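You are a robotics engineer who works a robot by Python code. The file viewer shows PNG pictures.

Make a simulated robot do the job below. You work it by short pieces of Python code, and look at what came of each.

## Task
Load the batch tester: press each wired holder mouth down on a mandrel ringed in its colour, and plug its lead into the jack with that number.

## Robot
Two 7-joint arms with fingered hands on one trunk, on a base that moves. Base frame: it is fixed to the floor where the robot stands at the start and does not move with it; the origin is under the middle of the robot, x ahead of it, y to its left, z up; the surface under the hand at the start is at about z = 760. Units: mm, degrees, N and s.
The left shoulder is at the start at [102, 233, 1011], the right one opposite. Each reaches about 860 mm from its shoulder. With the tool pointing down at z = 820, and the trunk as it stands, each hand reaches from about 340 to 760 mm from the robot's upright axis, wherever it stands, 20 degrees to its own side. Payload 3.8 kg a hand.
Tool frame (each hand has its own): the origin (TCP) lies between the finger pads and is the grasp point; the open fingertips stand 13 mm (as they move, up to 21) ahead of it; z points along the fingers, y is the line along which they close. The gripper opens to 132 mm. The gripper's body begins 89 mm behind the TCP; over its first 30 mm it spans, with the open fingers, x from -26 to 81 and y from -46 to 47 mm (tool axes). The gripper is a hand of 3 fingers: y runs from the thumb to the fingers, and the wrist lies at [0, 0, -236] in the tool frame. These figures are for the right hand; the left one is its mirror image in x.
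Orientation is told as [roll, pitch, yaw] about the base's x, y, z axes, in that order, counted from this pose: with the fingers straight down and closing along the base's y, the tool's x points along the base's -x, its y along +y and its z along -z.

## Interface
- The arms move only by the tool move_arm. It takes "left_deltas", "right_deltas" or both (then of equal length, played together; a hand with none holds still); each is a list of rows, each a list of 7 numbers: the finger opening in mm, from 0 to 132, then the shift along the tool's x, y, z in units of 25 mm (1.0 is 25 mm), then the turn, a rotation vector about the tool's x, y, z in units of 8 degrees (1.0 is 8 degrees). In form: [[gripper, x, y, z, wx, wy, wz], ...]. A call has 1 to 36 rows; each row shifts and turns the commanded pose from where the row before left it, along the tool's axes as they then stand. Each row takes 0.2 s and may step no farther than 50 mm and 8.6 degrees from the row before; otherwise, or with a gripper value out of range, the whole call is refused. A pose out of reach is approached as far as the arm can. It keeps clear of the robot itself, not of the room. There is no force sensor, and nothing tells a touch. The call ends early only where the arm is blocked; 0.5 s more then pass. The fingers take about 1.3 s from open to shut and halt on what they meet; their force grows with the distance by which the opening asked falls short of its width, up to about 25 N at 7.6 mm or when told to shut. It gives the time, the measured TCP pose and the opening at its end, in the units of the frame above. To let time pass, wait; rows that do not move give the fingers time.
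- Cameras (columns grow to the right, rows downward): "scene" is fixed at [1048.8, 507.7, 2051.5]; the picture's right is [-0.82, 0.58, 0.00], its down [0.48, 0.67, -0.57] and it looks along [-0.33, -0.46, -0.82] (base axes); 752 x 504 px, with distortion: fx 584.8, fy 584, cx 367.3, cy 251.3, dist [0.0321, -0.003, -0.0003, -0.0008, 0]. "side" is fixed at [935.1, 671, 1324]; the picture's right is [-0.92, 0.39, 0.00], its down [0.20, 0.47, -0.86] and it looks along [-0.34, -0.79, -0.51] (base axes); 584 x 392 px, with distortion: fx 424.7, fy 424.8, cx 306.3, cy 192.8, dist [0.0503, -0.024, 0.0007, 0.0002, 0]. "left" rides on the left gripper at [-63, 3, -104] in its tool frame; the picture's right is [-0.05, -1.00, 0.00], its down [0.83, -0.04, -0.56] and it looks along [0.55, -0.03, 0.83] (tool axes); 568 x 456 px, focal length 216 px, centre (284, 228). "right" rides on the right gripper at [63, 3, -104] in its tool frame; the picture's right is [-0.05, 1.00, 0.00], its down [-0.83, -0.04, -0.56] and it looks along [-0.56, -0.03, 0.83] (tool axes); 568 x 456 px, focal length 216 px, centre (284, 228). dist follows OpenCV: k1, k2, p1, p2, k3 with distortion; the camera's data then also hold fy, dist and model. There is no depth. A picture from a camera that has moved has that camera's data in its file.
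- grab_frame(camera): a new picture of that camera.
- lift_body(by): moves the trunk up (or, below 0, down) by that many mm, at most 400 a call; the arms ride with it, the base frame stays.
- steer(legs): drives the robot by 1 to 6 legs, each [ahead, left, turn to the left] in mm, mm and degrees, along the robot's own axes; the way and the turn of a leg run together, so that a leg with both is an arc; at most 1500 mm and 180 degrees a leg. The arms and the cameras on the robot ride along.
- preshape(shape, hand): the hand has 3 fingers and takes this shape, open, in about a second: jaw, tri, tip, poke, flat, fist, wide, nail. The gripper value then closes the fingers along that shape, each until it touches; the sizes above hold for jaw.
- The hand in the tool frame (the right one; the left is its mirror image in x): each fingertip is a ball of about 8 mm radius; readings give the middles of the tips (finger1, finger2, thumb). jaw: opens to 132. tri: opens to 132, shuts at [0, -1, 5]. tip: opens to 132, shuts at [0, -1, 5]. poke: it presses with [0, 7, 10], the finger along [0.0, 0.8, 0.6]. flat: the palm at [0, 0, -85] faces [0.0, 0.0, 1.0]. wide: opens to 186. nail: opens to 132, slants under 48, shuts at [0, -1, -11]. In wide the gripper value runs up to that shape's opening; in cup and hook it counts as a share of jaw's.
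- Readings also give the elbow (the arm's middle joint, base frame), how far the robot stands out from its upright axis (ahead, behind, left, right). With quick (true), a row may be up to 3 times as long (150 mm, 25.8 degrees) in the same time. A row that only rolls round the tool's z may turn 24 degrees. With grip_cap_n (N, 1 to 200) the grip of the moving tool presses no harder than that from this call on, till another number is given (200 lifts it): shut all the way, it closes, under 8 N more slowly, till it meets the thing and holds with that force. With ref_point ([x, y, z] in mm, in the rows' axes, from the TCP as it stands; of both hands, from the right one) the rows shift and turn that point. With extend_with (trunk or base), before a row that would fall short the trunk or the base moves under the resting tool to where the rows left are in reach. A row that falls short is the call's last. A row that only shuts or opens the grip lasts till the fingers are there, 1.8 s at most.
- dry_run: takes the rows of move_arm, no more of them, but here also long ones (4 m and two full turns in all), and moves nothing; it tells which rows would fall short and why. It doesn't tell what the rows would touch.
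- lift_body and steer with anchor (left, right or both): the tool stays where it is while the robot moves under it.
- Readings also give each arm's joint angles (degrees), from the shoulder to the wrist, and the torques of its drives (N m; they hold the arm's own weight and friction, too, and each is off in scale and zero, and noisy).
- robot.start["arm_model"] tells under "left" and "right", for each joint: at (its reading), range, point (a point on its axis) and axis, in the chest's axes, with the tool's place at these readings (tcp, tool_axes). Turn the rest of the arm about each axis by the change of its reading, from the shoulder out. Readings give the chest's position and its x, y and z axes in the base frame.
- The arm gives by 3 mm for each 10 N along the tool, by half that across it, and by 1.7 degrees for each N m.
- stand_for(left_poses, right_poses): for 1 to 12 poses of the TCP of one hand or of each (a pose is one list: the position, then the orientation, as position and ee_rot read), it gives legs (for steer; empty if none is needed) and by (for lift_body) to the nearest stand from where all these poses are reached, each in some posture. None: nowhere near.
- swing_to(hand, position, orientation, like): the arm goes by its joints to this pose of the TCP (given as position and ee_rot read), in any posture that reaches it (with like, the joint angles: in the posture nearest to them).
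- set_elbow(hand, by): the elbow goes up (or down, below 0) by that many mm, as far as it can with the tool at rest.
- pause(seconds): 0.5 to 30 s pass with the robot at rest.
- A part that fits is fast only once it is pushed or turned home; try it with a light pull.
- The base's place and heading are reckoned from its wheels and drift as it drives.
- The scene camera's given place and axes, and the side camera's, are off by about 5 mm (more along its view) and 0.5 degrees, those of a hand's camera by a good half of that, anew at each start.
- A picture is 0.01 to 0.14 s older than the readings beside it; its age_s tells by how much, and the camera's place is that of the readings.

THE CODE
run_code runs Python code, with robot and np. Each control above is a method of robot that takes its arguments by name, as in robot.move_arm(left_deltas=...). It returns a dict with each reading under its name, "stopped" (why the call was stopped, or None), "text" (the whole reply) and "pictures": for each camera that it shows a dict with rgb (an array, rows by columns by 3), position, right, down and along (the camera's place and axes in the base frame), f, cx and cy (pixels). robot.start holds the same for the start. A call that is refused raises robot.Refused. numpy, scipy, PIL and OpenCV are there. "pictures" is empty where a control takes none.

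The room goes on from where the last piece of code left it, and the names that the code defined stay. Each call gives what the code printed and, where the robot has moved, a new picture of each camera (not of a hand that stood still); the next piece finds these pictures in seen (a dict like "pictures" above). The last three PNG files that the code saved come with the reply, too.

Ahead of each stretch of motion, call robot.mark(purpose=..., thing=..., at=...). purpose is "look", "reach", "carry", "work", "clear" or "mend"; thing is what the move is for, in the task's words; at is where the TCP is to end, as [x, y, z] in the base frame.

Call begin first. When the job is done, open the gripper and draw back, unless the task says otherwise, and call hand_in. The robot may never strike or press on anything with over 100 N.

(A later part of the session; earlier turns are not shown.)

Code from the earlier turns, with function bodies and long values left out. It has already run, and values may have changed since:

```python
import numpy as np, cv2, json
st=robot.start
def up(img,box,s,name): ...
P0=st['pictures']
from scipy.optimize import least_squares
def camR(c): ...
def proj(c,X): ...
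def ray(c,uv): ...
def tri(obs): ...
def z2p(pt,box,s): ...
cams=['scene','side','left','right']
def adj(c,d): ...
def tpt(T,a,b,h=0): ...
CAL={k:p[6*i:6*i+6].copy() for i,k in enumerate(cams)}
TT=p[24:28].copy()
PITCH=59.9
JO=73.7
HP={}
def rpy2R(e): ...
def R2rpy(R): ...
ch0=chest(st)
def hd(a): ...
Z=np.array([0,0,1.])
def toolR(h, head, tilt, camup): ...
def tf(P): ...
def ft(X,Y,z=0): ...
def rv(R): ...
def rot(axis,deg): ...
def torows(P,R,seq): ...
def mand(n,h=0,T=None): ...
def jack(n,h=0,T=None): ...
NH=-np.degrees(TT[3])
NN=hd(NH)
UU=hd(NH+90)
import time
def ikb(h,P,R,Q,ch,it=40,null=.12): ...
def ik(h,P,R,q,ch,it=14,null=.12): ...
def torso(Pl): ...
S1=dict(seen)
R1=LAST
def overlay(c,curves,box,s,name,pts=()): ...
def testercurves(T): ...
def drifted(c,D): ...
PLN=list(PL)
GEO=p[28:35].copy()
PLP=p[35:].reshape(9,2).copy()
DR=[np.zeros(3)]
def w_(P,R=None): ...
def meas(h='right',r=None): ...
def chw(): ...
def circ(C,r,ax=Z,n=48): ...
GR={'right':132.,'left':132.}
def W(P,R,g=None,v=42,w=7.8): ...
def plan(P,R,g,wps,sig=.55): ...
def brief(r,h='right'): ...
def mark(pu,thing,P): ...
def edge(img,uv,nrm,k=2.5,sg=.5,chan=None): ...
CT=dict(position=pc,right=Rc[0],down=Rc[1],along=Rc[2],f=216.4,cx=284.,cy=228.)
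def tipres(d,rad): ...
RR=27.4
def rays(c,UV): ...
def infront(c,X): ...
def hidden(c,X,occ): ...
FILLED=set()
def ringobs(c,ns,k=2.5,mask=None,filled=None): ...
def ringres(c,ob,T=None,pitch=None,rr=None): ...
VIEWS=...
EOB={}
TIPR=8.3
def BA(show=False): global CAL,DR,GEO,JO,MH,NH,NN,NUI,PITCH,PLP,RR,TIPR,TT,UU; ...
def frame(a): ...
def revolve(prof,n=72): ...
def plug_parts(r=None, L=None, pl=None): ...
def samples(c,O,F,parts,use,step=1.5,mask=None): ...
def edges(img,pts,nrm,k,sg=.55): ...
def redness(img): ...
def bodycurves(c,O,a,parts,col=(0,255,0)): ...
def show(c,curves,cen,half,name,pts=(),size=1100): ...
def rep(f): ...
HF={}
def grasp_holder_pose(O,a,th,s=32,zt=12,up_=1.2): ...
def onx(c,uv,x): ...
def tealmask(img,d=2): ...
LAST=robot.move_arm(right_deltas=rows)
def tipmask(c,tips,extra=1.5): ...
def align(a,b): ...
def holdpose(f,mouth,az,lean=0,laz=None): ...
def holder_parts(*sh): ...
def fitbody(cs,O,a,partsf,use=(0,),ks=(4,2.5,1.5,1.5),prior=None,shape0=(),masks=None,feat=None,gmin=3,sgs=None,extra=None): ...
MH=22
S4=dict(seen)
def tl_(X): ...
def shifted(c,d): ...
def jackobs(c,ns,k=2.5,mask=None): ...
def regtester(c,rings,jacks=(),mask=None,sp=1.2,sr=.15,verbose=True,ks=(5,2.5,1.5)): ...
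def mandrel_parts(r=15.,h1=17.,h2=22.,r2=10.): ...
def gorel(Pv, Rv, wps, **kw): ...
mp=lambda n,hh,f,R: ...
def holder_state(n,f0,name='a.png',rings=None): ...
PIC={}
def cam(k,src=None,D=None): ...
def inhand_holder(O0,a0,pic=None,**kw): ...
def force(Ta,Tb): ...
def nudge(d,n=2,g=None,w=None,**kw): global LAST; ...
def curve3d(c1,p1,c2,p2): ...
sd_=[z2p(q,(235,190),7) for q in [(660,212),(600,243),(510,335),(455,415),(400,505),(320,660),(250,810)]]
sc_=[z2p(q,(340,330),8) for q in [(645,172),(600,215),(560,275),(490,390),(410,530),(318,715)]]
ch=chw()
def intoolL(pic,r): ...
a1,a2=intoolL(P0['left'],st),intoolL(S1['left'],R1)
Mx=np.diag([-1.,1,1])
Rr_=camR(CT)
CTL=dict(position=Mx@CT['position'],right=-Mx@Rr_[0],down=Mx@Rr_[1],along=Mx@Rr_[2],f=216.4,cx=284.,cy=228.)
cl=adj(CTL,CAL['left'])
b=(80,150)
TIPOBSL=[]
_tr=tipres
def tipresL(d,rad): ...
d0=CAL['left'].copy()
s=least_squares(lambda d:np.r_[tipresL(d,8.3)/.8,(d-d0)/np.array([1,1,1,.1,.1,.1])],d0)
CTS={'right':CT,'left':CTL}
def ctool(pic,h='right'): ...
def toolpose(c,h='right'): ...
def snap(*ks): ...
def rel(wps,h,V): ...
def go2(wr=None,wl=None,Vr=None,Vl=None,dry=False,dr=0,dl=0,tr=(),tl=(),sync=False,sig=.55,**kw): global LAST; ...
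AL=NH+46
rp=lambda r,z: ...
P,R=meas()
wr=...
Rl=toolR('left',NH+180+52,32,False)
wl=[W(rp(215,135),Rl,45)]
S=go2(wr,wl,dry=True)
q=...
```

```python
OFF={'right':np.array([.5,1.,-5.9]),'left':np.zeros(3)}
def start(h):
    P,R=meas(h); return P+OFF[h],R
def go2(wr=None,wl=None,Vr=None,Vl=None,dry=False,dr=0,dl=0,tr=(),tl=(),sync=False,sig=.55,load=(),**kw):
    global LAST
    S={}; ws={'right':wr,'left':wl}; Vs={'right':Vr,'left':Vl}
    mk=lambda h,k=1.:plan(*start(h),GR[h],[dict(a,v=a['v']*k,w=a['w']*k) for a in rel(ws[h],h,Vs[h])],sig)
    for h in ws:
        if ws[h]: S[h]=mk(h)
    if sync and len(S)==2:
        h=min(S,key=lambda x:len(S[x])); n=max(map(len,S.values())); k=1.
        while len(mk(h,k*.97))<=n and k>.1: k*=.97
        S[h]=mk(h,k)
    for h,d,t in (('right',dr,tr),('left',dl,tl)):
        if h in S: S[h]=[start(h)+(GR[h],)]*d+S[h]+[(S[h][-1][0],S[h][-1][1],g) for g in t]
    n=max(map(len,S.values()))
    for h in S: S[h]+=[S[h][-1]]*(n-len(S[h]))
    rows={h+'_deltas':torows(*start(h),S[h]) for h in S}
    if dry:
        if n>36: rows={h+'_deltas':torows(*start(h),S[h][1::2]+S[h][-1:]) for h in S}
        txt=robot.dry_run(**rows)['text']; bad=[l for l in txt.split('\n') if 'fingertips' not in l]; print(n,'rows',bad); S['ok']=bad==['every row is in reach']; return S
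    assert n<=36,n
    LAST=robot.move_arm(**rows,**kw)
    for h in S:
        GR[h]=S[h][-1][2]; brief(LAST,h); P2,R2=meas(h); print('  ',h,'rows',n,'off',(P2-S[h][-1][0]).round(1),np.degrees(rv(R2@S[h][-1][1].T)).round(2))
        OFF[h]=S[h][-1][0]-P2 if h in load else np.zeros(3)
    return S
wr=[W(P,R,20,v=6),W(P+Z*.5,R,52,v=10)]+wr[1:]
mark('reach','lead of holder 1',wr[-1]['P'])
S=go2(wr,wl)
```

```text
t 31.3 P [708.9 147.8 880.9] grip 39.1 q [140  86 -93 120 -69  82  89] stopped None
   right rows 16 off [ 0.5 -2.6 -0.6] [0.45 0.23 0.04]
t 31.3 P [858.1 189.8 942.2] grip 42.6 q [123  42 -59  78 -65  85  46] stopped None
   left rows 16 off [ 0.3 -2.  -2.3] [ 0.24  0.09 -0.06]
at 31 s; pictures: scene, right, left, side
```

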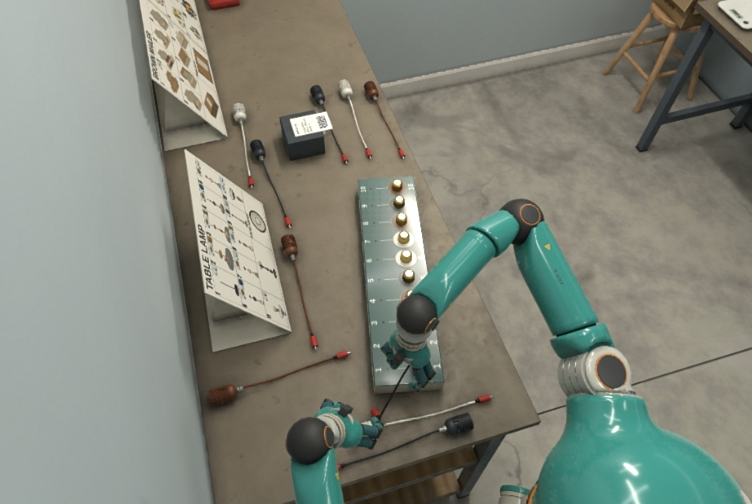

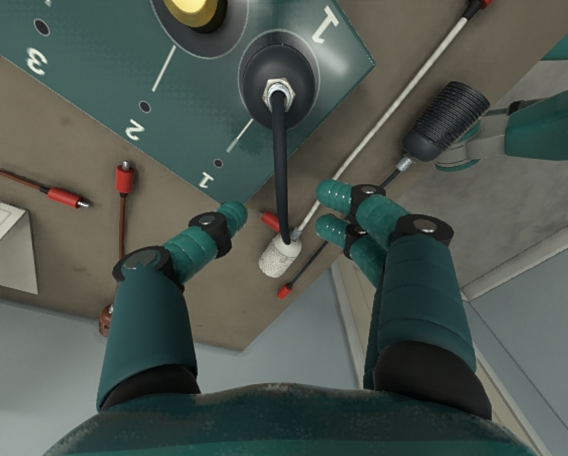

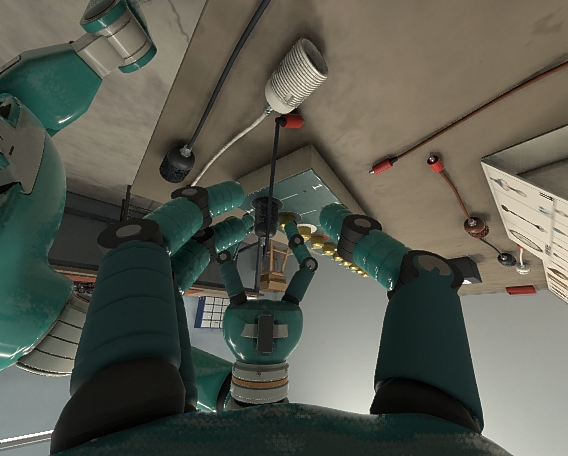

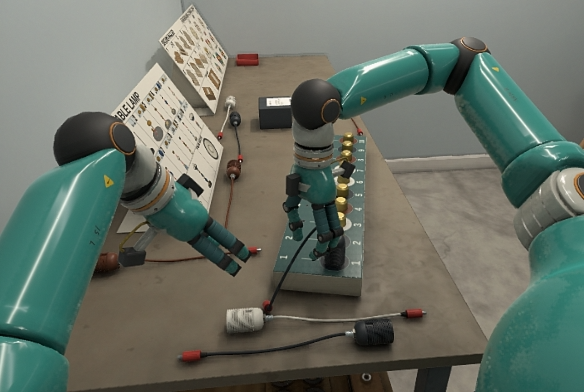

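```python
P,R=meas()
wr=[W(P-Z*6,R,22,v=8),W(P-Z*6.1,R,1,v=8),W(P-Z*5,R,1,v=2),W(rp(64,130),R,1,v=16)]
mark('work','lift lead 1 so that its plug hangs',wr[-1]['P'])
S=go2(wr)
snap()
def findred(c,near,rad=40,minpx=5):
    f=c['rgb'].astype(float); r,g,b_=f[...,0],f[...,1],f[...,2]; m=(r>55)&(r>2.1*g)&(r>2.1*b_)&(g<b_*1.22+4)
    n,l,s,cen=cv2.connectedComponentsWithStats(m.astype(np.uint8)); u=proj(c,near)[0]
    c_=[(np.linalg.norm(cen[i]-u),i) for i in range(1,n) if s[i,4]>=minpx]
    return [(round(d,1),cen[i].round(1),s[i,4]) for d,i in sorted(c_) if d<rad]
for k in PIC: print(k,findred(cam(k),rp(130,20),90))
```

```text
t 33.4 P [712.7 151.1 938.7] grip 0.1 q [148  84 -92 115 -63  89  88] stopped None
   right rows 8 off [ 0.4 -0.4 -0.8] [0. 0. 0.]
right [(np.float64(24.7), array([267.9, 191.6]), np.int32(84)), (np.float64(53.6), array([282., 263.]), np.int32(85))]
scene [(np.float64(11.3), array([374.3, 412.3]), np.int32(40)), (np.float64(66.3), array([341.4, 355. ]), np.int32(51))]
side [(np.float64(21.6), array([266. , 302.9]), np.int32(18)), (np.float64(40.2), array([253.1, 250. ]), np.int32(26))]
left [(np.float64(42.4), array([293.3, 121.4]), np.int32(158))]
at 33 s; pictures: scene, right, left, side
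```

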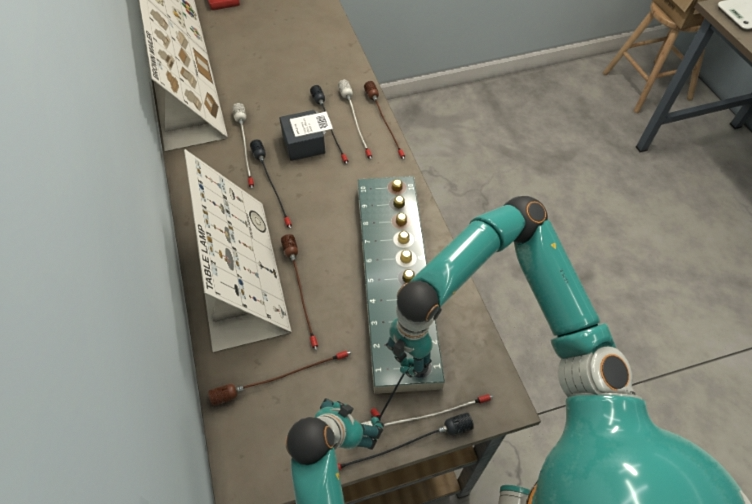

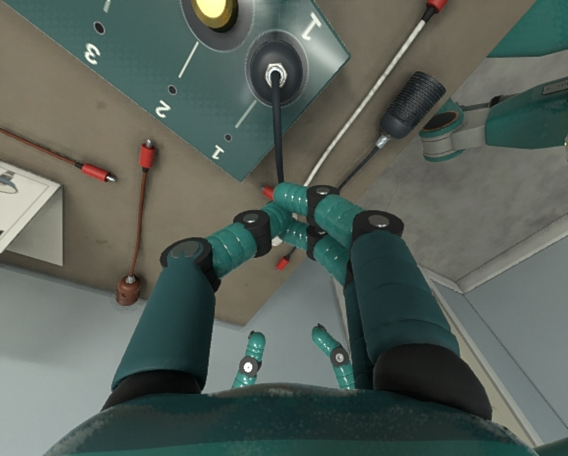

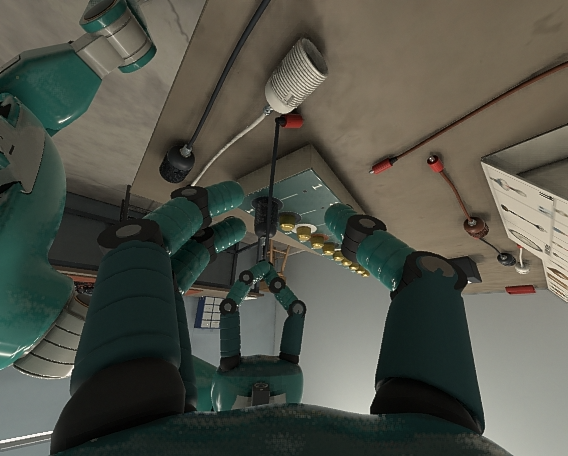

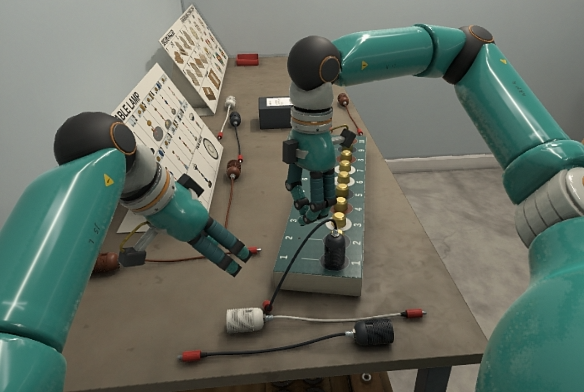

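```python
up(PIC['left']['rgb'],(200,90,340,330),5,'a.png'); up(PIC['side']['rgb'],(235,170,375,340),6,'c.png'); up(PIC['right']['rgb'],(200,40,380,280),5,'b.png')
print(LAST['right_fingertips'])
```

```text
[[11.7, 3.0, 3.1], [-12.0, 3.0, 3.0], [-0.3, -1.5, 2.8]]
at 33 s; pictures: a.png, c.png, b.png
```

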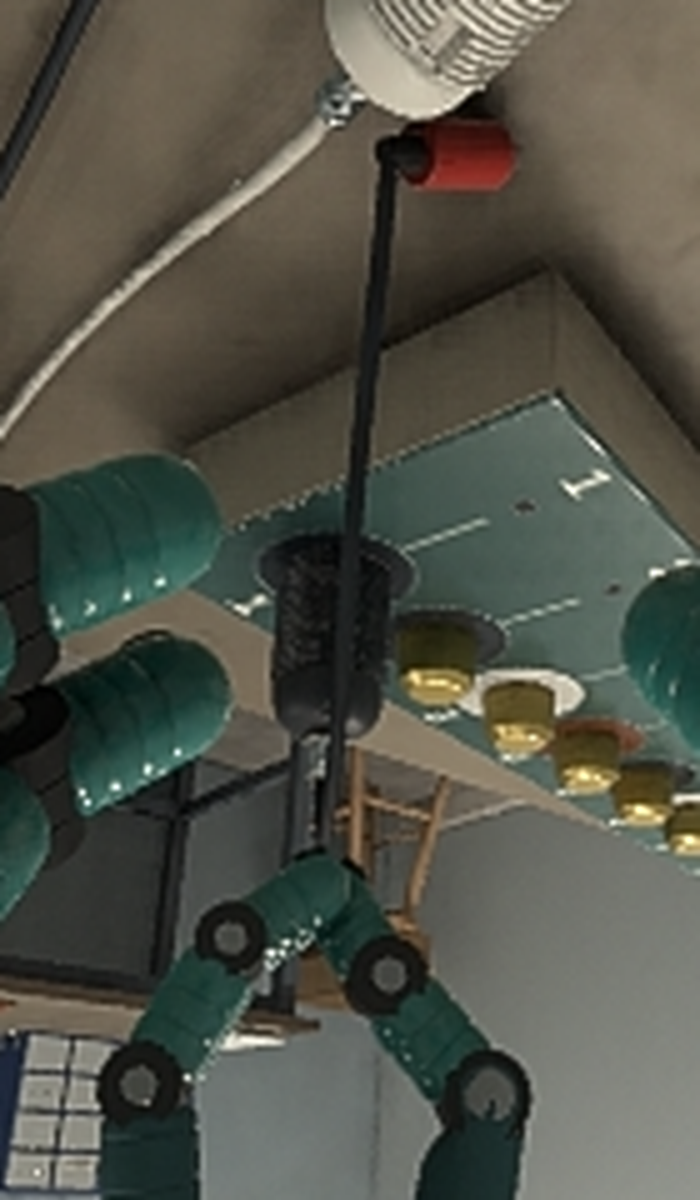

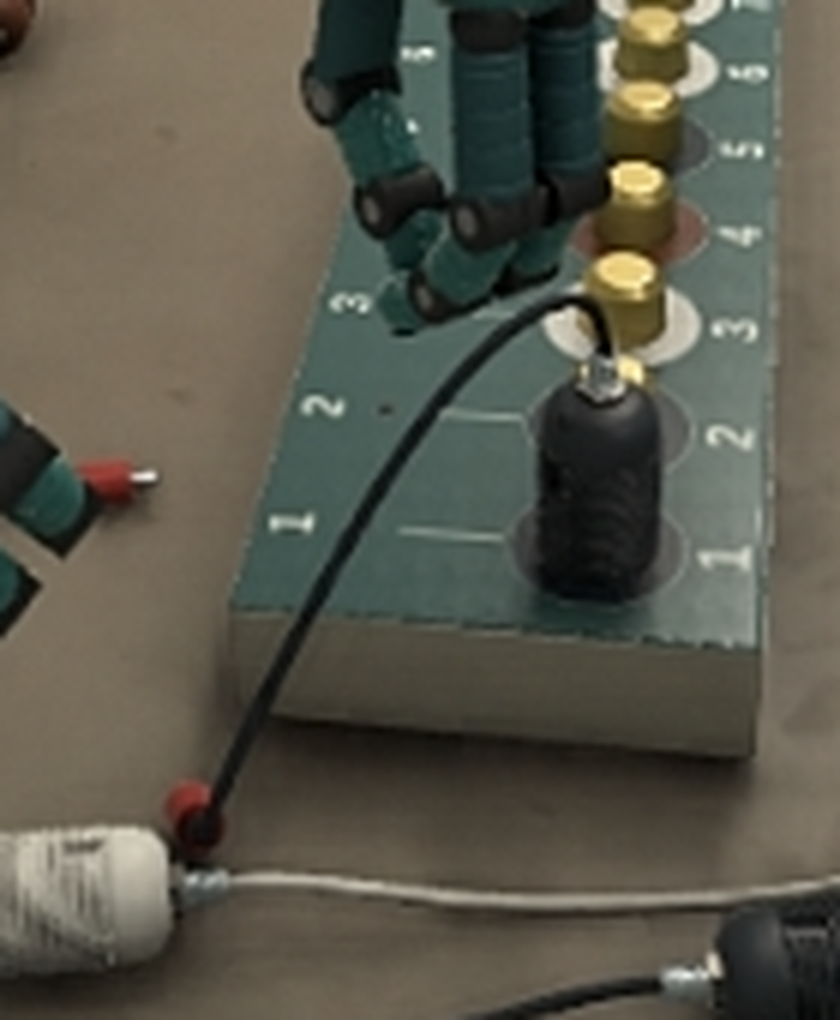

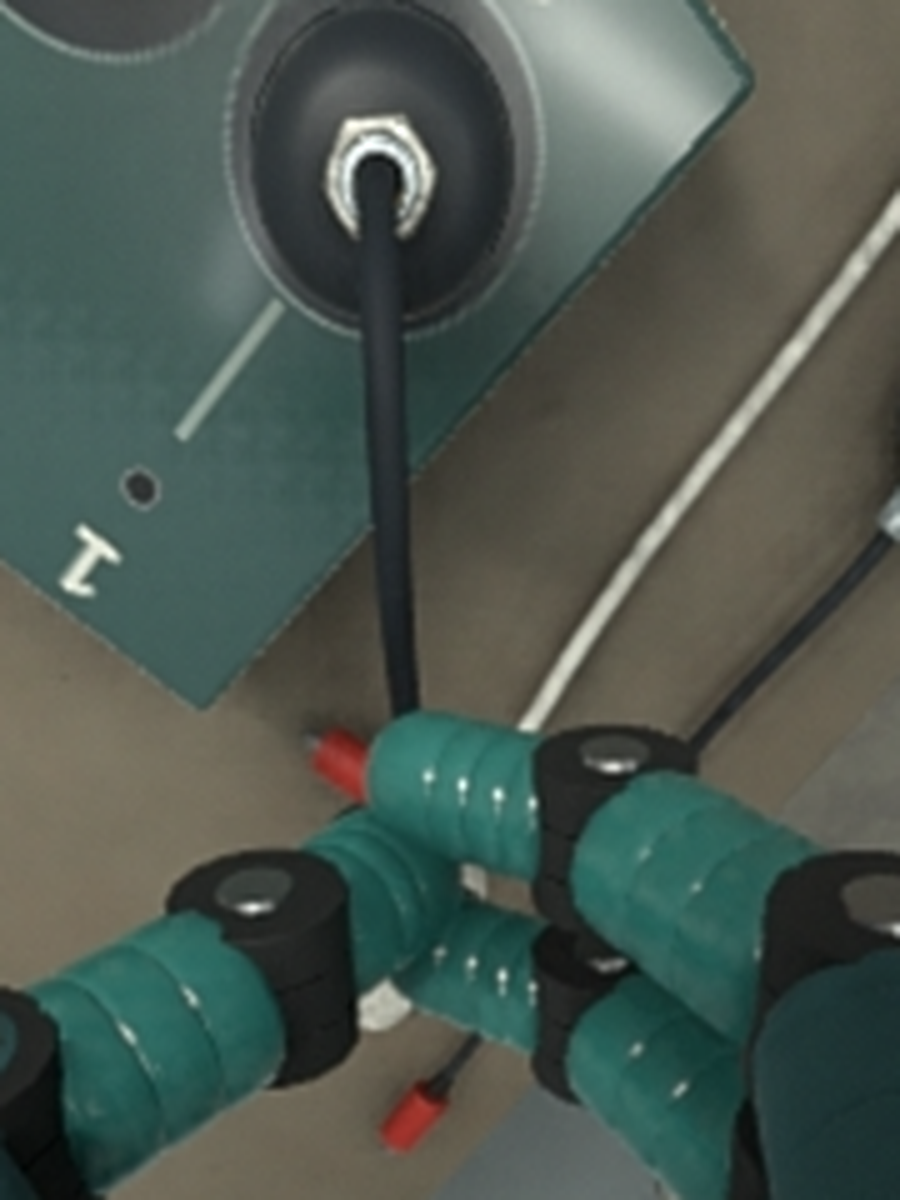

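```python
SRr=[[120,60,-60,100,-70,80,0],[100,60,-60,120,-80,60,110],[130,50,-90,60,-40,100,110],[135,125,-110,130,-46,40,35]]
SRl=[[120,50,-60,80,-70,80,50],[120,60,-60,90,-70,80,-30],[130,40,-90,60,-50,90,-70]]
def scan(h,poses,stands,seeds):
    out=np.zeros((len(stands),len(poses))); ns=len(seeds)
    for j,(P,R) in enumerate(poses):
        Ps=[];Rs=[]
        for X,Y,hr in stands:
            Rz=rot(Z,hr-17.6); Ps.append(Rz.T@(P-ft(X,Y))); Rs.append(Rz.T@R)
        Ps=np.tile(np.array(Ps),(ns,1));Rs=np.tile(np.array(Rs),(ns,1,1))
        Q,e,pts,mg=ikb(h,Ps,Rs,np.repeat(np.array(seeds,float),len(stands),0),ch0,40)
        cl=np.minimum(torso(pts[:,5])-50,torso((pts[:,5]+pts[:,3])/2)-50); mg=np.minimum(mg,cl/2); mg=np.where(pts[:,3,2]<900,np.minimum(mg,0),mg)
        out[:,j]=np.where(e<2,mg,-e/5).reshape(ns,-1).max(0)
    return out
stands=[(X,Y,hr) for X in (20,80,135) for Y in (-350,-275,-200,-125,-50,25,100,175,250,325,400,475) for hr in (-45,-30,-15,0,15)]+[(X,Y,hr) for X,Y in [(170,650),(250,715),(350,745),(450,745),(550,745),(650,745)] for hr in (-95,-80,-65,-50,-35)]
ITEMS=[('K1',2),('W1',3),('B1',4),('K3',5),('W2',6),('W3',7),('B2',8),('K4',9),('B3',10)]
RES={}
t0=time.time()
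for nm,n in ITEMS:
    pk=scan('right',[(HP[nm][0],toolR('right',HP[nm][1],42,True))],stands,SRr)[:,0]
    pl=scan('right',[(mand(n,36),toolR('right',NH+a,48,False)) for a in (35,60,85)],stands,SRr).max(1)
    lf=scan('left',[(P,toolR('left',NH+180+20,28,False)) for P in (jack(n,17),mand(n,60)+hd(NH+20)*122)],stands,SRl).min(1)
    RES[nm]=np.c_[pk,pl,lf]
    print(nm,n,'all:',[(stands[i],np.round(RES[nm][i]).astype(int).tolist()) for i in np.argsort(-RES[nm].min(1))[:4]])
    print('     place:',[(stands[i],np.round(RES[nm][i]).astype(int).tolist()) for i in np.argsort(-RES[nm][:,1:].min(1))[:4]])
print(time.time()-t0)
```

```text
K1 2 all: [((450, 745, -50), [25, 35, 35]), ((450, 745, -65), [22, 45, 40]), ((350, 745, -50), [20, 42, 36]), ((450, 745, -80), [17, 43, 35])]
     place: [((350, 745, -80), [7, 55, 42]), ((450, 745, -65), [22, 45, 40]), ((550, 745, -65), [11, 39, 44]), ((350, 745, -65), [15, 46, 38])]
W1 3 all: [((350, 745, -65), [40, 49, 38]), ((350, 745, -80), [34, 55, 41]), ((450, 745, -95), [34, 45, 35]), ((450, 745, -80), [32, 54, 41])]
     place: [((650, 745, -80), [0, 46, 46]), ((550, 745, -80), [14, 50, 45]), ((350, 745, -80), [34, 55, 41]), ((450, 745, -80), [32, 54, 41])]
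B1 4 all: [((650, 745, -80), [36, 41, 44]), ((550, 745, -65), [40, 50, 31]), ((650, 745, -65), [61, 42, -3]), ((650, 745, -95), [-3, 32, 47])]
     place: [((550, 745, -80), [-11, 46, 42]), ((650, 745, -80), [36, 41, 44]), ((350, 745, -80), [-69, 46, 39]), ((550, 745, -95), [-28, 38, 45])]
K3 5 all: [((135, -50, -15), [21, 25, 16]), ((135, -50, 0), [29, 14, 15]), ((135, -125, 0), [25, 25, 13]), ((135, -125, -15), [21, 28, 12])]
     place: [((450, 745, -80), [-124, 40, 39]), ((550, 745, -80), [-114, 37, 37]), ((135, 325, -45), [-56, 48, 28]), ((135, 250, -45), [-47, 43, 27])]
W2 6 all: [((135, -125, 0), [20, 14, 16]), ((135, -200, 0), [29, 21, 13]), ((135, -275, 0), [25, 34, 10]), ((135, -200, 15), [27, 13, 9])]
     place: [((135, 250, -45), [-78, 44, 30]), ((135, 325, -45), [-90, 50, 29]), ((135, 175, -45), [-67, 39, 28]), ((135, 250, -30), [-63, 28, 26])]
W3 7 all: [((135, 100, -45), [43, 35, 29]), ((135, 175, -30), [46, 24, 28]), ((80, 100, -30), [44, 32, 23]), ((135, -50, -30), [28, 23, 23])]
     place: [((135, 175, -45), [-4, 39, 31]), ((135, 250, -45), [-19, 46, 31]), ((135, 100, -45), [43, 35, 29]), ((135, 325, -45), [-32, 44, 28])]
B2 8 all: [((135, 100, 0), [18, 1, 7]), ((135, 175, -15), [-2, 14, 17]), ((135, 25, 0), [12, -3, 19]), ((135, 100, -15), [-6, 7, 24])]
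     place: [((135, 175, -45), [-30, 41, 32]), ((135, 100, -45), [-33, 35, 32]), ((135, 250, -45), [-28, 47, 30]), ((80, 100, -45), [-49, 48, 27])]
K4 9 all: [((135, 25, -45), [33, 30, 30]), ((80, 25, -30), [43, 28, 26]), ((80, -50, -30), [35, 25, 25]), ((80, -125, -45), [35, 41, 23])]
     place: [((135, 100, -45), [-8, 37, 34]), ((135, 175, -45), [-19, 46, 32]), ((135, 25, -45), [33, 30, 30]), ((80, 100, -45), [-18, 49, 28])]
B3 10 all: [((135, 100, -45), [42, 41, 34]), ((135, 25, -45), [35, 32, 35]), ((135, 175, -45), [44, 44, 31]), ((80, 25, -45), [37, 45, 30])]
     place: [((135, 100, -45), [42, 41, 34]), ((135, 25, -45), [35, 32, 35]), ((135, 175, -45), [44, 44, 31]), ((80, 25, -45), [37, 45, 30])]
50.03262805938721
at 33 s; pictures: none, as the robot has not moved
```

```python
stands=[(X,Y,hr) for X in (440,480,520,560,600) for Y in (735,770) for hr in (-80,-72,-65,-58)]
cols=[];nms=[]
for nm,n in ITEMS[:3]:
    R_=toolR('right',HP[nm][1],42,True)
    cols+=[scan('right',[(HP[nm][0],R_),(HP[nm][0]+Z*70,R_),(mand(n,36),toolR('right',NH+35,48,False)),(mand(n,130),toolR('right',NH+35,48,False))],stands,SRr),
       scan('left',[(P,toolR('left',NH+180+15,28,False)) for P in (jack(n,17),mand(n,60)+hd(NH+20)*122)],stands,SRl)]; nms+=[nm,'up','pl','hi','jk','hang']
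o=np.hstack(cols); print(nms)
for i in np.argsort(-o.min(1))[:8]: print(stands[i],np.round(o[i]).astype(int))
print(LAST['robot x, y, heading'])
```

```text
['K1', 'up', 'pl', 'hi', 'jk', 'hang', 'W1', 'up', 'pl', 'hi', 'jk', 'hang', 'B1', 'up', 'pl', 'hi', 'jk', 'hang']
(600, 770, -80) [13 17 41 43 49 41 10  9 46 39 45 43 10 15 41 32 40 39]
(560, 770, -72) [20 17 34 37 46 43  9  8 48 42 42 39 18 22 47 38 26 35]
(520, 735, -65) [15 19 22 25 45 41  5  4 35 38 41 38 33 35 49 43 34 34]
(560, 735, -72) [ 5 10 26 29 48 41  4  3 40 42 44 42 29 31 47 40 40 38]
(600, 770, -72) [13 14 34 37 47 44  3  2 48 41 42 41 37 39 44 35  9 36]
(480, 735, -58) [26 21 18 21 41 38  6  5 31 34 37 34 34 36 45 46 -3 32]
(600, 735, -80) [-3  2 32 35 41 33  5  4 46 41 48 45 24 26 46 38 44 41]
(520, 735, -58) [14 16 17 20 43 39  0 -2 30 33 38 36 49 49 44 43 -3 33]
[564.9, 629.7, -50.1]
at 33 s; pictures: none, as the robot has not moved
```

```python
def stand_now():
    x,y,a=LAST['robot x, y, heading']; return np.r_[tf(w_([x,y,0]))[:2],a+DR[-1][2]+17.6]
def leg(a,b):
    d=rot(Z,-a[2])@np.array([b[0]-a[0],b[1]-a[1],0]); t=b[2]-a[2]; d=rot(Z,-t/2)@d/np.sinc(t/360); return [float(d[0]),float(d[1]),float(t)]
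lg=leg(stand_now(),(555,768,-71)); print(stand_now(),lg)
mark('reach','black wired holder',HP['K1'][0])
LAST=robot.steer(legs=[lg]); DR.append(DR[-1].copy()); print(LAST['robot x, y, heading'],stand_now(),LAST['stopped']); snap()
overlay(cam('right'),testercurves(TT),(0,0,568,456),2,'a.png'); overlay(cam('left'),testercurves(TT),(100,0,568,400),3,'b.png')
```

```text
[344.93 768.21 -30.44] [135.98605714240793, 165.9122724846689, -40.56090127368409]
[766.2, 562.2, -90.9] [557.21 772.38 -71.24] None
at 36 s; pictures: scene, right, left, side, a.png, b.png
```

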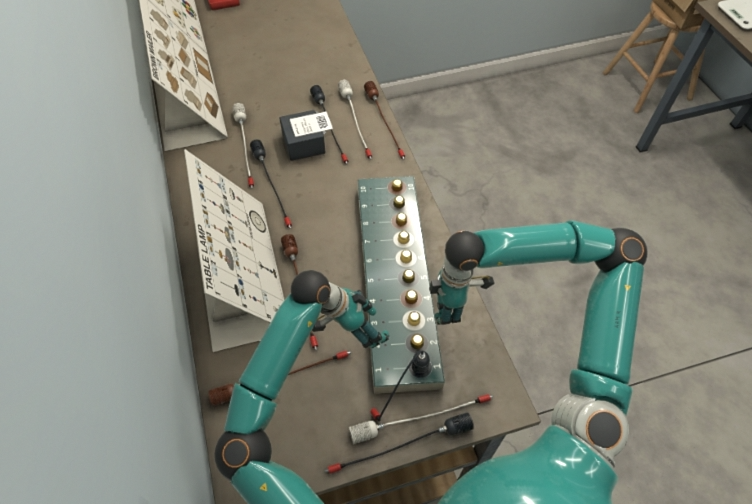

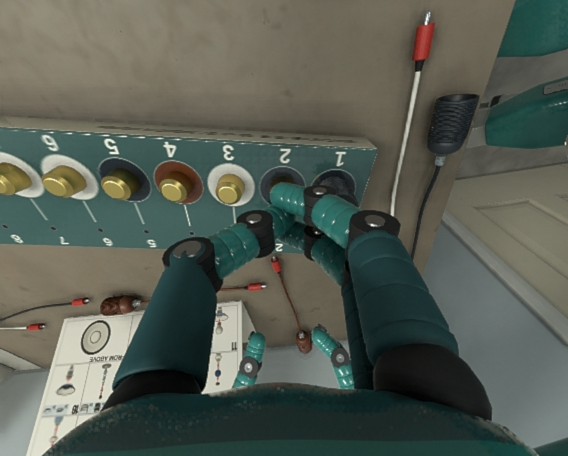

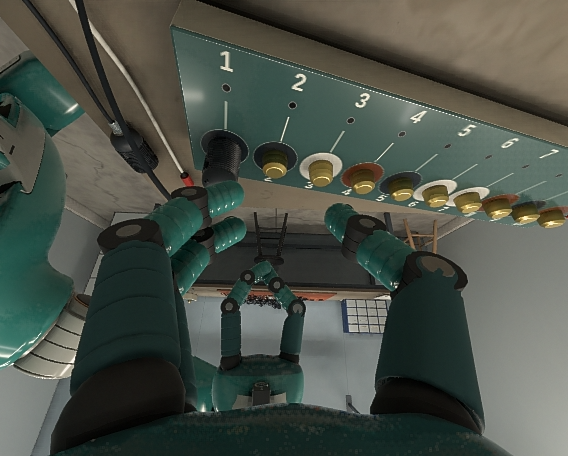

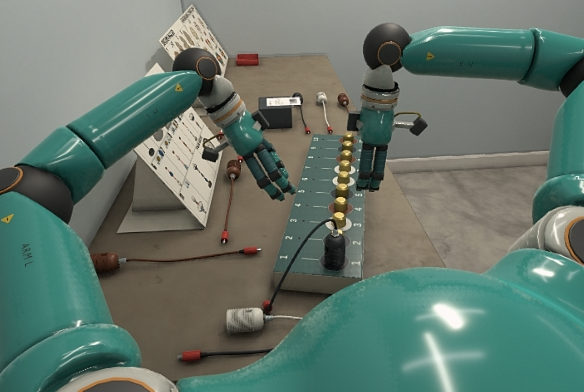

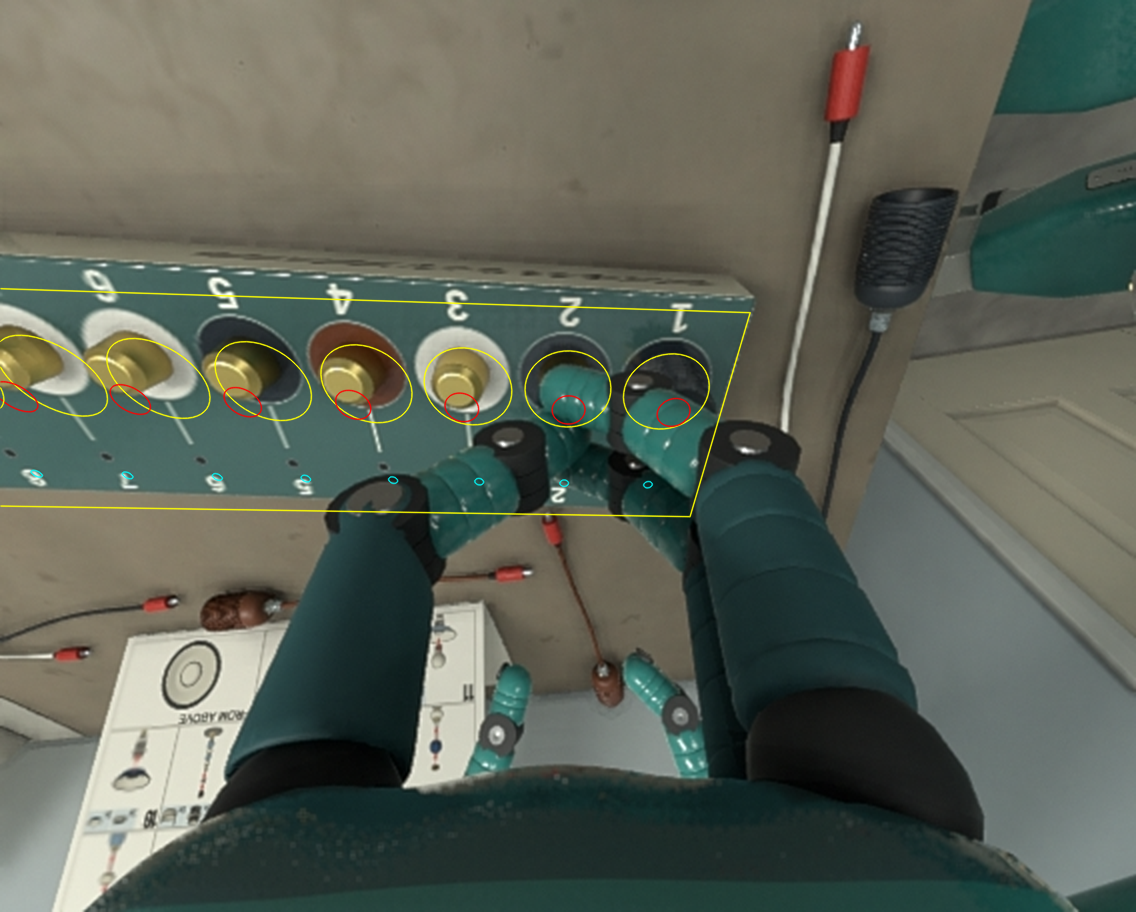

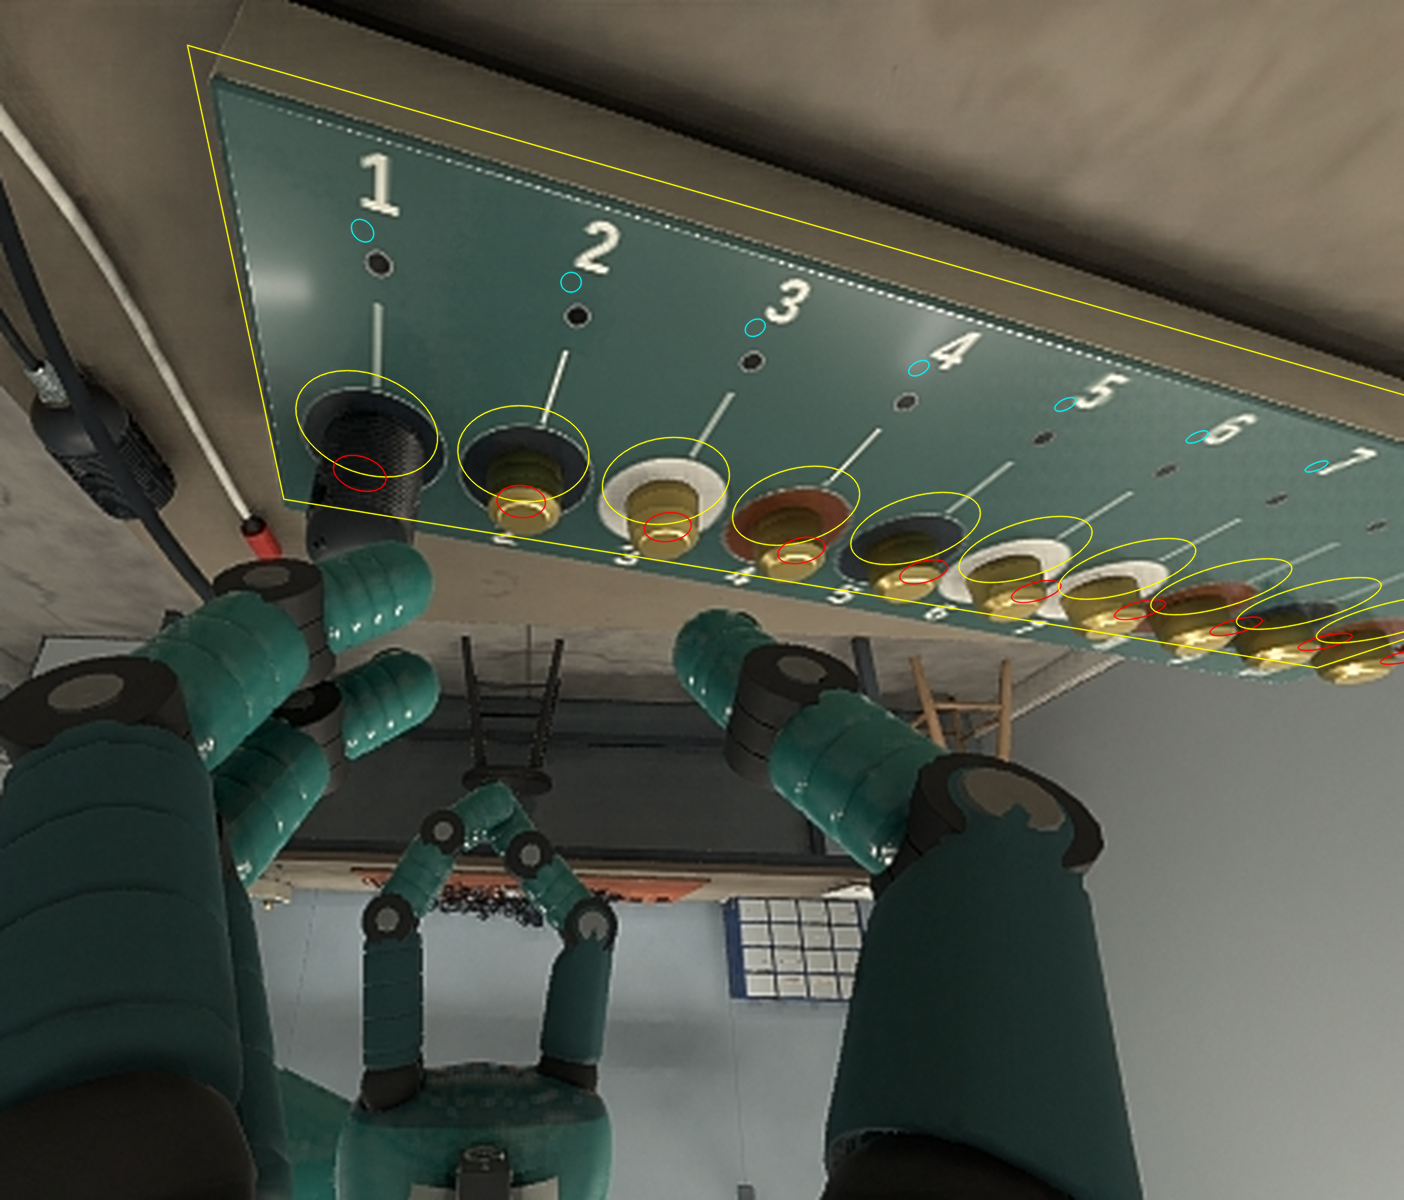

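```python
def redrift(obs):
    def f(D): return np.concatenate([(proj(cam(k,D=D),X)[0]-uv) for k,X,uv in obs])
    s=least_squares(f,DR[-1]); DR[-1]=s.x; print('drift',s.x,'res',np.abs(s.fun).max().round(2))
redrift([('left',jack(n),z2p(q,(100,0),3)) for n,q in {1:(379,264),3:(751,361),5:(1043,438),8:(1376,526)}.items()]+[('right',jack(n),z2p(q,(0,0),2)) for n,q in {4:(383,467),6:(200,460),8:(10,453)}.items()])
def handmask(pic):
    f=pic['rgb'].astype(int); g=f[...,1]; m=((g>1.55*f[...,0]+3)&(f[...,2]>1.45*f[...,0]+3)).astype(np.uint8)
    m=cv2.morphologyEx(m,cv2.MORPH_OPEN,np.ones((3,3),np.uint8)); return cv2.dilate(m,np.ones((9,9),np.uint8))>0
def addview(k,rings,jacks,pic=None,st_=None,filled=None):
    pic=pic or PIC[k]; st_=len(DR)-1 if st_ is None else st_
    c=regtester(cam(k,{k:pic},DR[st_]),rings,jacks,ks=(3,2,1.5))
    VIEWS.append((k,pic,st_,[(('J',n),uv,.3) for n,uv in c['jo']])); EOB[len(VIEWS)-1]=c['ob']; return c
cl=addview('left',[1,2,3,4,5,6,7],[1,2,3,4,5,6,7,8]); cr=addview('right',[4,5,6,7],[4,5,6,7])
FILLED.discard(1); addview('right',[1,2,3],[1,2],S4['right'],1); FILLED.add(1)
_tipR=_tr
def tipres(d,rad): return _tipR(d,rad)
import inspect
VIEWS=[(k,pic,s,[o for o in ob if not(o[0][0]=='M' and k in('scene','side'))]) for k,pic,s,ob in VIEWS]
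def BA(show=False):
    global CAL,TT,DR,PITCH,JO,MH,GEO,NH,NN,UU,PLP,NUI,RR,TIPR
    ns=len(DR)-1; hv=[i for i,v in enumerate(VIEWS) if v[0] in('left','right')]
    def unpack(p):
        return p[:24].reshape(4,6),p[24:28],p[28:37],p[37:55].reshape(9,2),np.r_[np.zeros(3),p[55:55+3*ns]].reshape(-1,3),p[55+3*ns:].reshape(-1,6)
    def f(p,show=False):
        cal,T,g,pl,dr,nu=unpack(p); r=[(cal[:2]/np.array([5,5,8,.5,.5,.5])).ravel(),(cal[2:]/np.array([2.5,2.5,3,.3,.3,.3])).ravel(),(nu/np.array([.9,.9,.9,.12,.12,.12])).ravel(),[(g[0]-60)/.1,(g[8]-8.3)/.3],tipres(cal[3],g[8])/.8,tipresL(cal[2],g[8])/.8]
        for i,(k,pic,s,ob) in enumerate(VIEWS):
            d=cal[cams.index(k)]+(nu[hv.index(i)] if i in hv else 0); c=adj(pic,d)
            if i in hv: c=drifted(c,dr[s])
            X=[]
            for (t,n),uv,sg in ob:
                if t=='J': X.append(tpt(T,(5.5-n)*g[0],g[1]))
                elif t=='M': X.append(tpt(T,(5.5-n)*g[0],0,g[2]))
                elif t=='C': X.append(tpt(T,g[3]*(1 if n[1:]=='1' else -1),g[4] if n[0]=='n' else g[5]))
                elif t=='P': X.append(np.r_[pl[PLN.index(n)],g[6]])
            e=np.zeros((1,2))
            if ob: e=proj(c,X)-np.array([o[1] for o in ob]); r.append((e/np.array([o[2] for o in ob])[:,None]).ravel())
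            er=ringres(c,EOB.get(i,[]),T,g[0],g[7]); r.append(er/.5)
            if show: print(i,k,'rms',np.sqrt((e**2).mean()).round(2),'edge med',np.median(np.abs(er)).round(2) if len(er) else '')
        return np.concatenate(r)
    p0=np.r_[np.concatenate([CAL[k] for k in cams]),TT,GEO[:7],RR,TIPR,PLP.ravel(),np.array(DR[1:]).ravel(),np.zeros(6*len(hv))]
    s=least_squares(f,p0,loss='cauchy',f_scale=1.5,x_scale='jac',max_nfev=20); cal,TT,GEO,PLP,dr,NUI=unpack(s.x); DR=list(dr)
    CAL={k:cal[i] for i,k in enumerate(cams)}; PITCH,JO,MH=GEO[:3]; RR,TIPR=GEO[7:9]; NH=-np.degrees(TT[3]); NN=hd(NH); UU=hd(NH+90)
    if show: f(s.x,True); print(cal); print('T',TT[:3],NH,'geo',GEO); print('drift',dr); print(NUI)
BA(True); print(stand_now())
```

```text
drift [ 31.6  -36.52   3.3 ] res 1.58
reg: shift [-0.63 -0.65 -1.05] rot [0.04 0.03 0.24] n 150 [1, 2, 3, 4, 5, 6, 7, 8] med 0.085 jack res [-0.09 -0.19 -0.03 -0.02 -0.17 -0.07 -0.1  -0.16 -0.18 -0.07  0.06 -0.1   0.04 -0.08 -0.44  0.01]
reg: shift [-0.79 -1.32 -0.07] rot [-0.02 -0.1  -0.03] n 79 [4, 5, 6, 7] med 0.115 jack res [ 0.05 -0.12  0.11  0.13 -0.   -0.09  0.02  0.05]
reg: shift [ 0.8  -0.46  0.52] rot [ 0.04  0.07 -0.05] n 51 [1, 2] med 0.135 jack res [-0.03 -0.16  0.38 -0.22]
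0 scene rms 0.19 edge med 
1 side rms 0.32 edge med 
2 left rms 0.92 edge med 0.08
3 right rms 0.42 edge med 0.09
4 right rms 0.62 edge med 0.09
5 left rms 1.28 edge med 0.13
6 right rms 0.22 edge med 0.08
7 left rms 0.14 edge med 0.07
8 right rms 0.09 edge med 0.09
9 right rms 0.2 edge med 0.11
[[ -1.41  -0.   -10.95  -0.03   0.54   0.65]
 [  3.04   1.92   2.21   0.16   0.26  -0.26]
 [ -0.01  -1.12   0.36  -0.     0.06  -0.14]
 [  0.68   0.98  -3.8   -0.04  -0.24  -0.01]]
T [513.22 -97.96 809.83] -30.564492269298615 geo [ 60.    73.96  18.74 308.5  -50.58 106.09 768.1   27.19   8.35]
drift [[  0.     0.     0.  ]
 [ 19.46 -21.48   2.04]
 [ 31.02 -38.2    3.38]]
[[ 0.15 -0.88  0.24 -0.03 -0.07 -0.03]
 [ 0.06 -0.15 -0.52 -0.05 -0.02 -0.04]
 [-0.34  0.05  0.18  0.01  0.05  0.05]
 [ 0.11 -0.23  0.32 -0.02  0.01  0.  ]
 [ 0.47 -0.23 -0.77 -0.02 -0.03 -0.01]
 [-0.18 -0.49  0.11 -0.    0.04  0.1 ]
 [-0.2   0.03 -0.1   0.01 -0.05 -0.06]
 [-0.21  0.9   0.4   0.04  0.05 -0.03]]
[555.27 772.21 -69.92]
at 36 s; pictures: none, as the robot has not moved
```

```python
MH=22; ZT=760.5
def lying(nm,cs,masks=None):
    O0=HF[nm]['O'] if nm in HF else np.r_[HP[nm][0][:2],ZT+18.7]+hd(HP[nm][1])*29; a0=HF[nm]['a'] if nm in HF else -hd(HP[nm][1])
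    f=fitbody(cs,O0,a0,holder_parts,use=(0,1),masks=masks,prior=lambda O,a:[(O[2]-ZT-18.7)/.7,a[2]/.005],ks=(4,3,2,1.2),sgs=(1.2,1.,.7,.6)); rep(f); print('  moved',f['O']-O0,'head',np.degrees(np.arctan2(-f['a'][1],-f['a'][0])).round(1)); return f
cr=regtester(cam('right'),[4,5,6,7],[4,5,6,7])
HF['K1']=lying('K1',[cr,cam('scene')]); show(cr,bodycurves(cr,HF['K1']['O'],HF['K1']['a'],holder_parts()),HF['K1']['O'],70,'a.png',size=700)
def grasp_holder_pose(O,a,th,s=32,zt=4.6,up_=1.):
    head=np.degrees(np.arctan2(-a[1],-a[0])); R=toolR('right',head,th,True); G=O-hd(head)*s; G[2]=ZT+18.5+up_
    return G-R[:,2]*zt+R[:,1]*.7,R,head
Pg,Rg,head=grasp_holder_pose(HF['K1']['O'],HF['K1']['a'],42)
wr=[W(ft(520,420,915),toolR('right',head+5,22,True),40),W(Pg+Z*50,toolR('right',head,40,True),52,v=30),W(Pg,Rg,52,v=16)]
LAZ=12; PSI=26
Rl=toolR('left',NH+180+LAZ,PSI,False)
def lwait(n,az=20): return mand(n,62)+hd(NH+az)*122+hd(NH+LAZ)*62
wl=[W(lwait(2),Rl,42,v=25)]
S=go2(wr,wl,dry=True); print(tf(lwait(2)))
```

```text
reg: shift [-0.16 -0.18  0.18] rot [ 0.   -0.06 -0.06] n 79 [4, 5, 6, 7] med 0.095 jack res [ 0.08 -0.14  0.13  0.11 -0.05 -0.13 -0.04  0.03]
O [626.   289.11 778.61] a [ 0.95 -0.3  -0.  ] sh [] n 195 med 0.18 inl 0.93 sd [0.13 0.18 0.24 0.17 0.31]
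  moved [ 1.27  2.88 -0.59] head 162.5
12 rows ['every row is in reach']
[749.01 280.37 871.83]
at 36 s; pictures: scene, side, a.png
```

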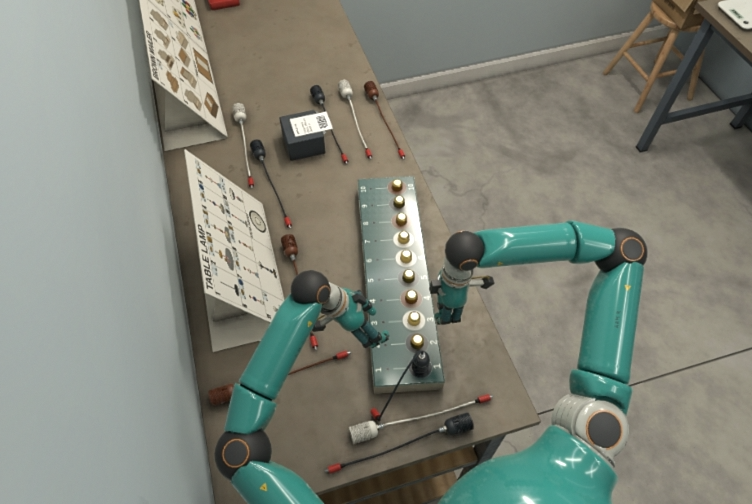

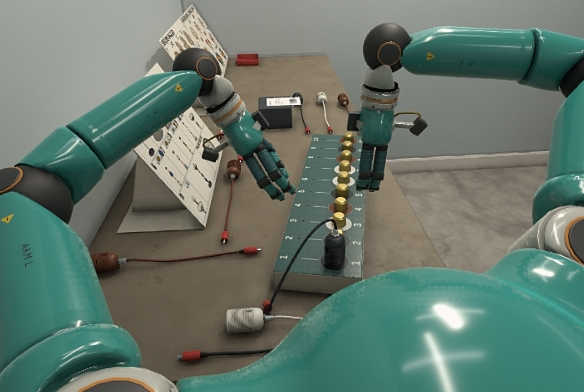

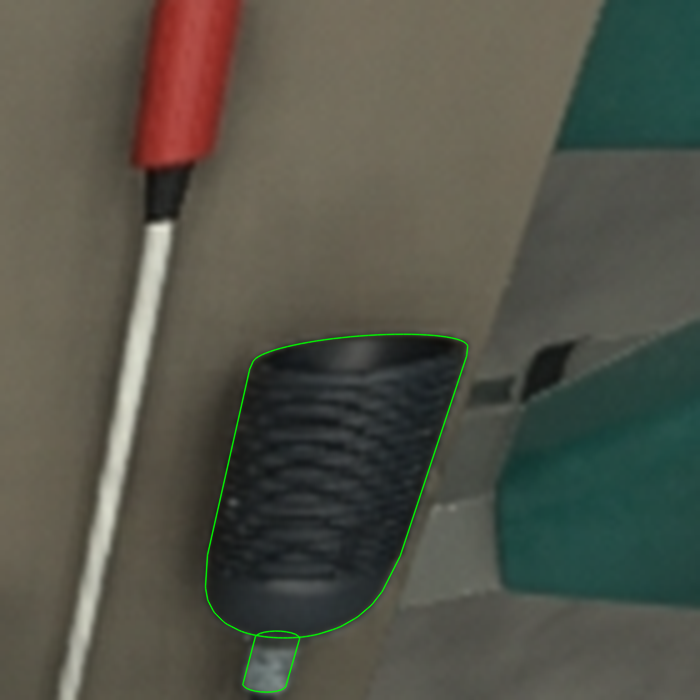

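```python
mark('reach','black wired holder',Pg); S=go2(wr,wl,sync=True); snap('right')
def check_grasp(th,name='a.png'):
    t=np.radians(th); a0=np.array([-np.cos(t),0,-np.sin(t)]); f=inhand_holder(np.array([0,-.7,5.5])-32*a0,a0,name=name,sa=.008); print(LAST['right_fingertips']); return f
fh=check_grasp(42)
```

```text
t 38.5 P [659.6 278.5 783.1] grip 50.5 q [ 142   32 -106  121  -57   91  125] stopped None
   right rows 12 off [-0.1 -0.7 -0.3] [-0.04  0.12 -0.15]
t 38.5 P [798.9  41.5 870.4] grip 42.9 q [116  53 -63  89 -68  83  42] stopped None
   left rows 12 off [ 0.1  0.7 -1.4] [ 0.15  0.16 -0.  ]
O [23.02 -0.14 25.68] a [-0.75  0.01 -0.66] sh [] n 256 med 0.24 inl 0.94 sd [0.13 0.06 0.17 0.21 0.29]
theta 41.6 G [-0.91  0.06  4.44]
[[12.5, 33.3, 5.3], [-12.4, 33.9, 5.3], [0.6, -34.1, 4.1]]
at 39 s; pictures: scene, right, left, side, a.png
```

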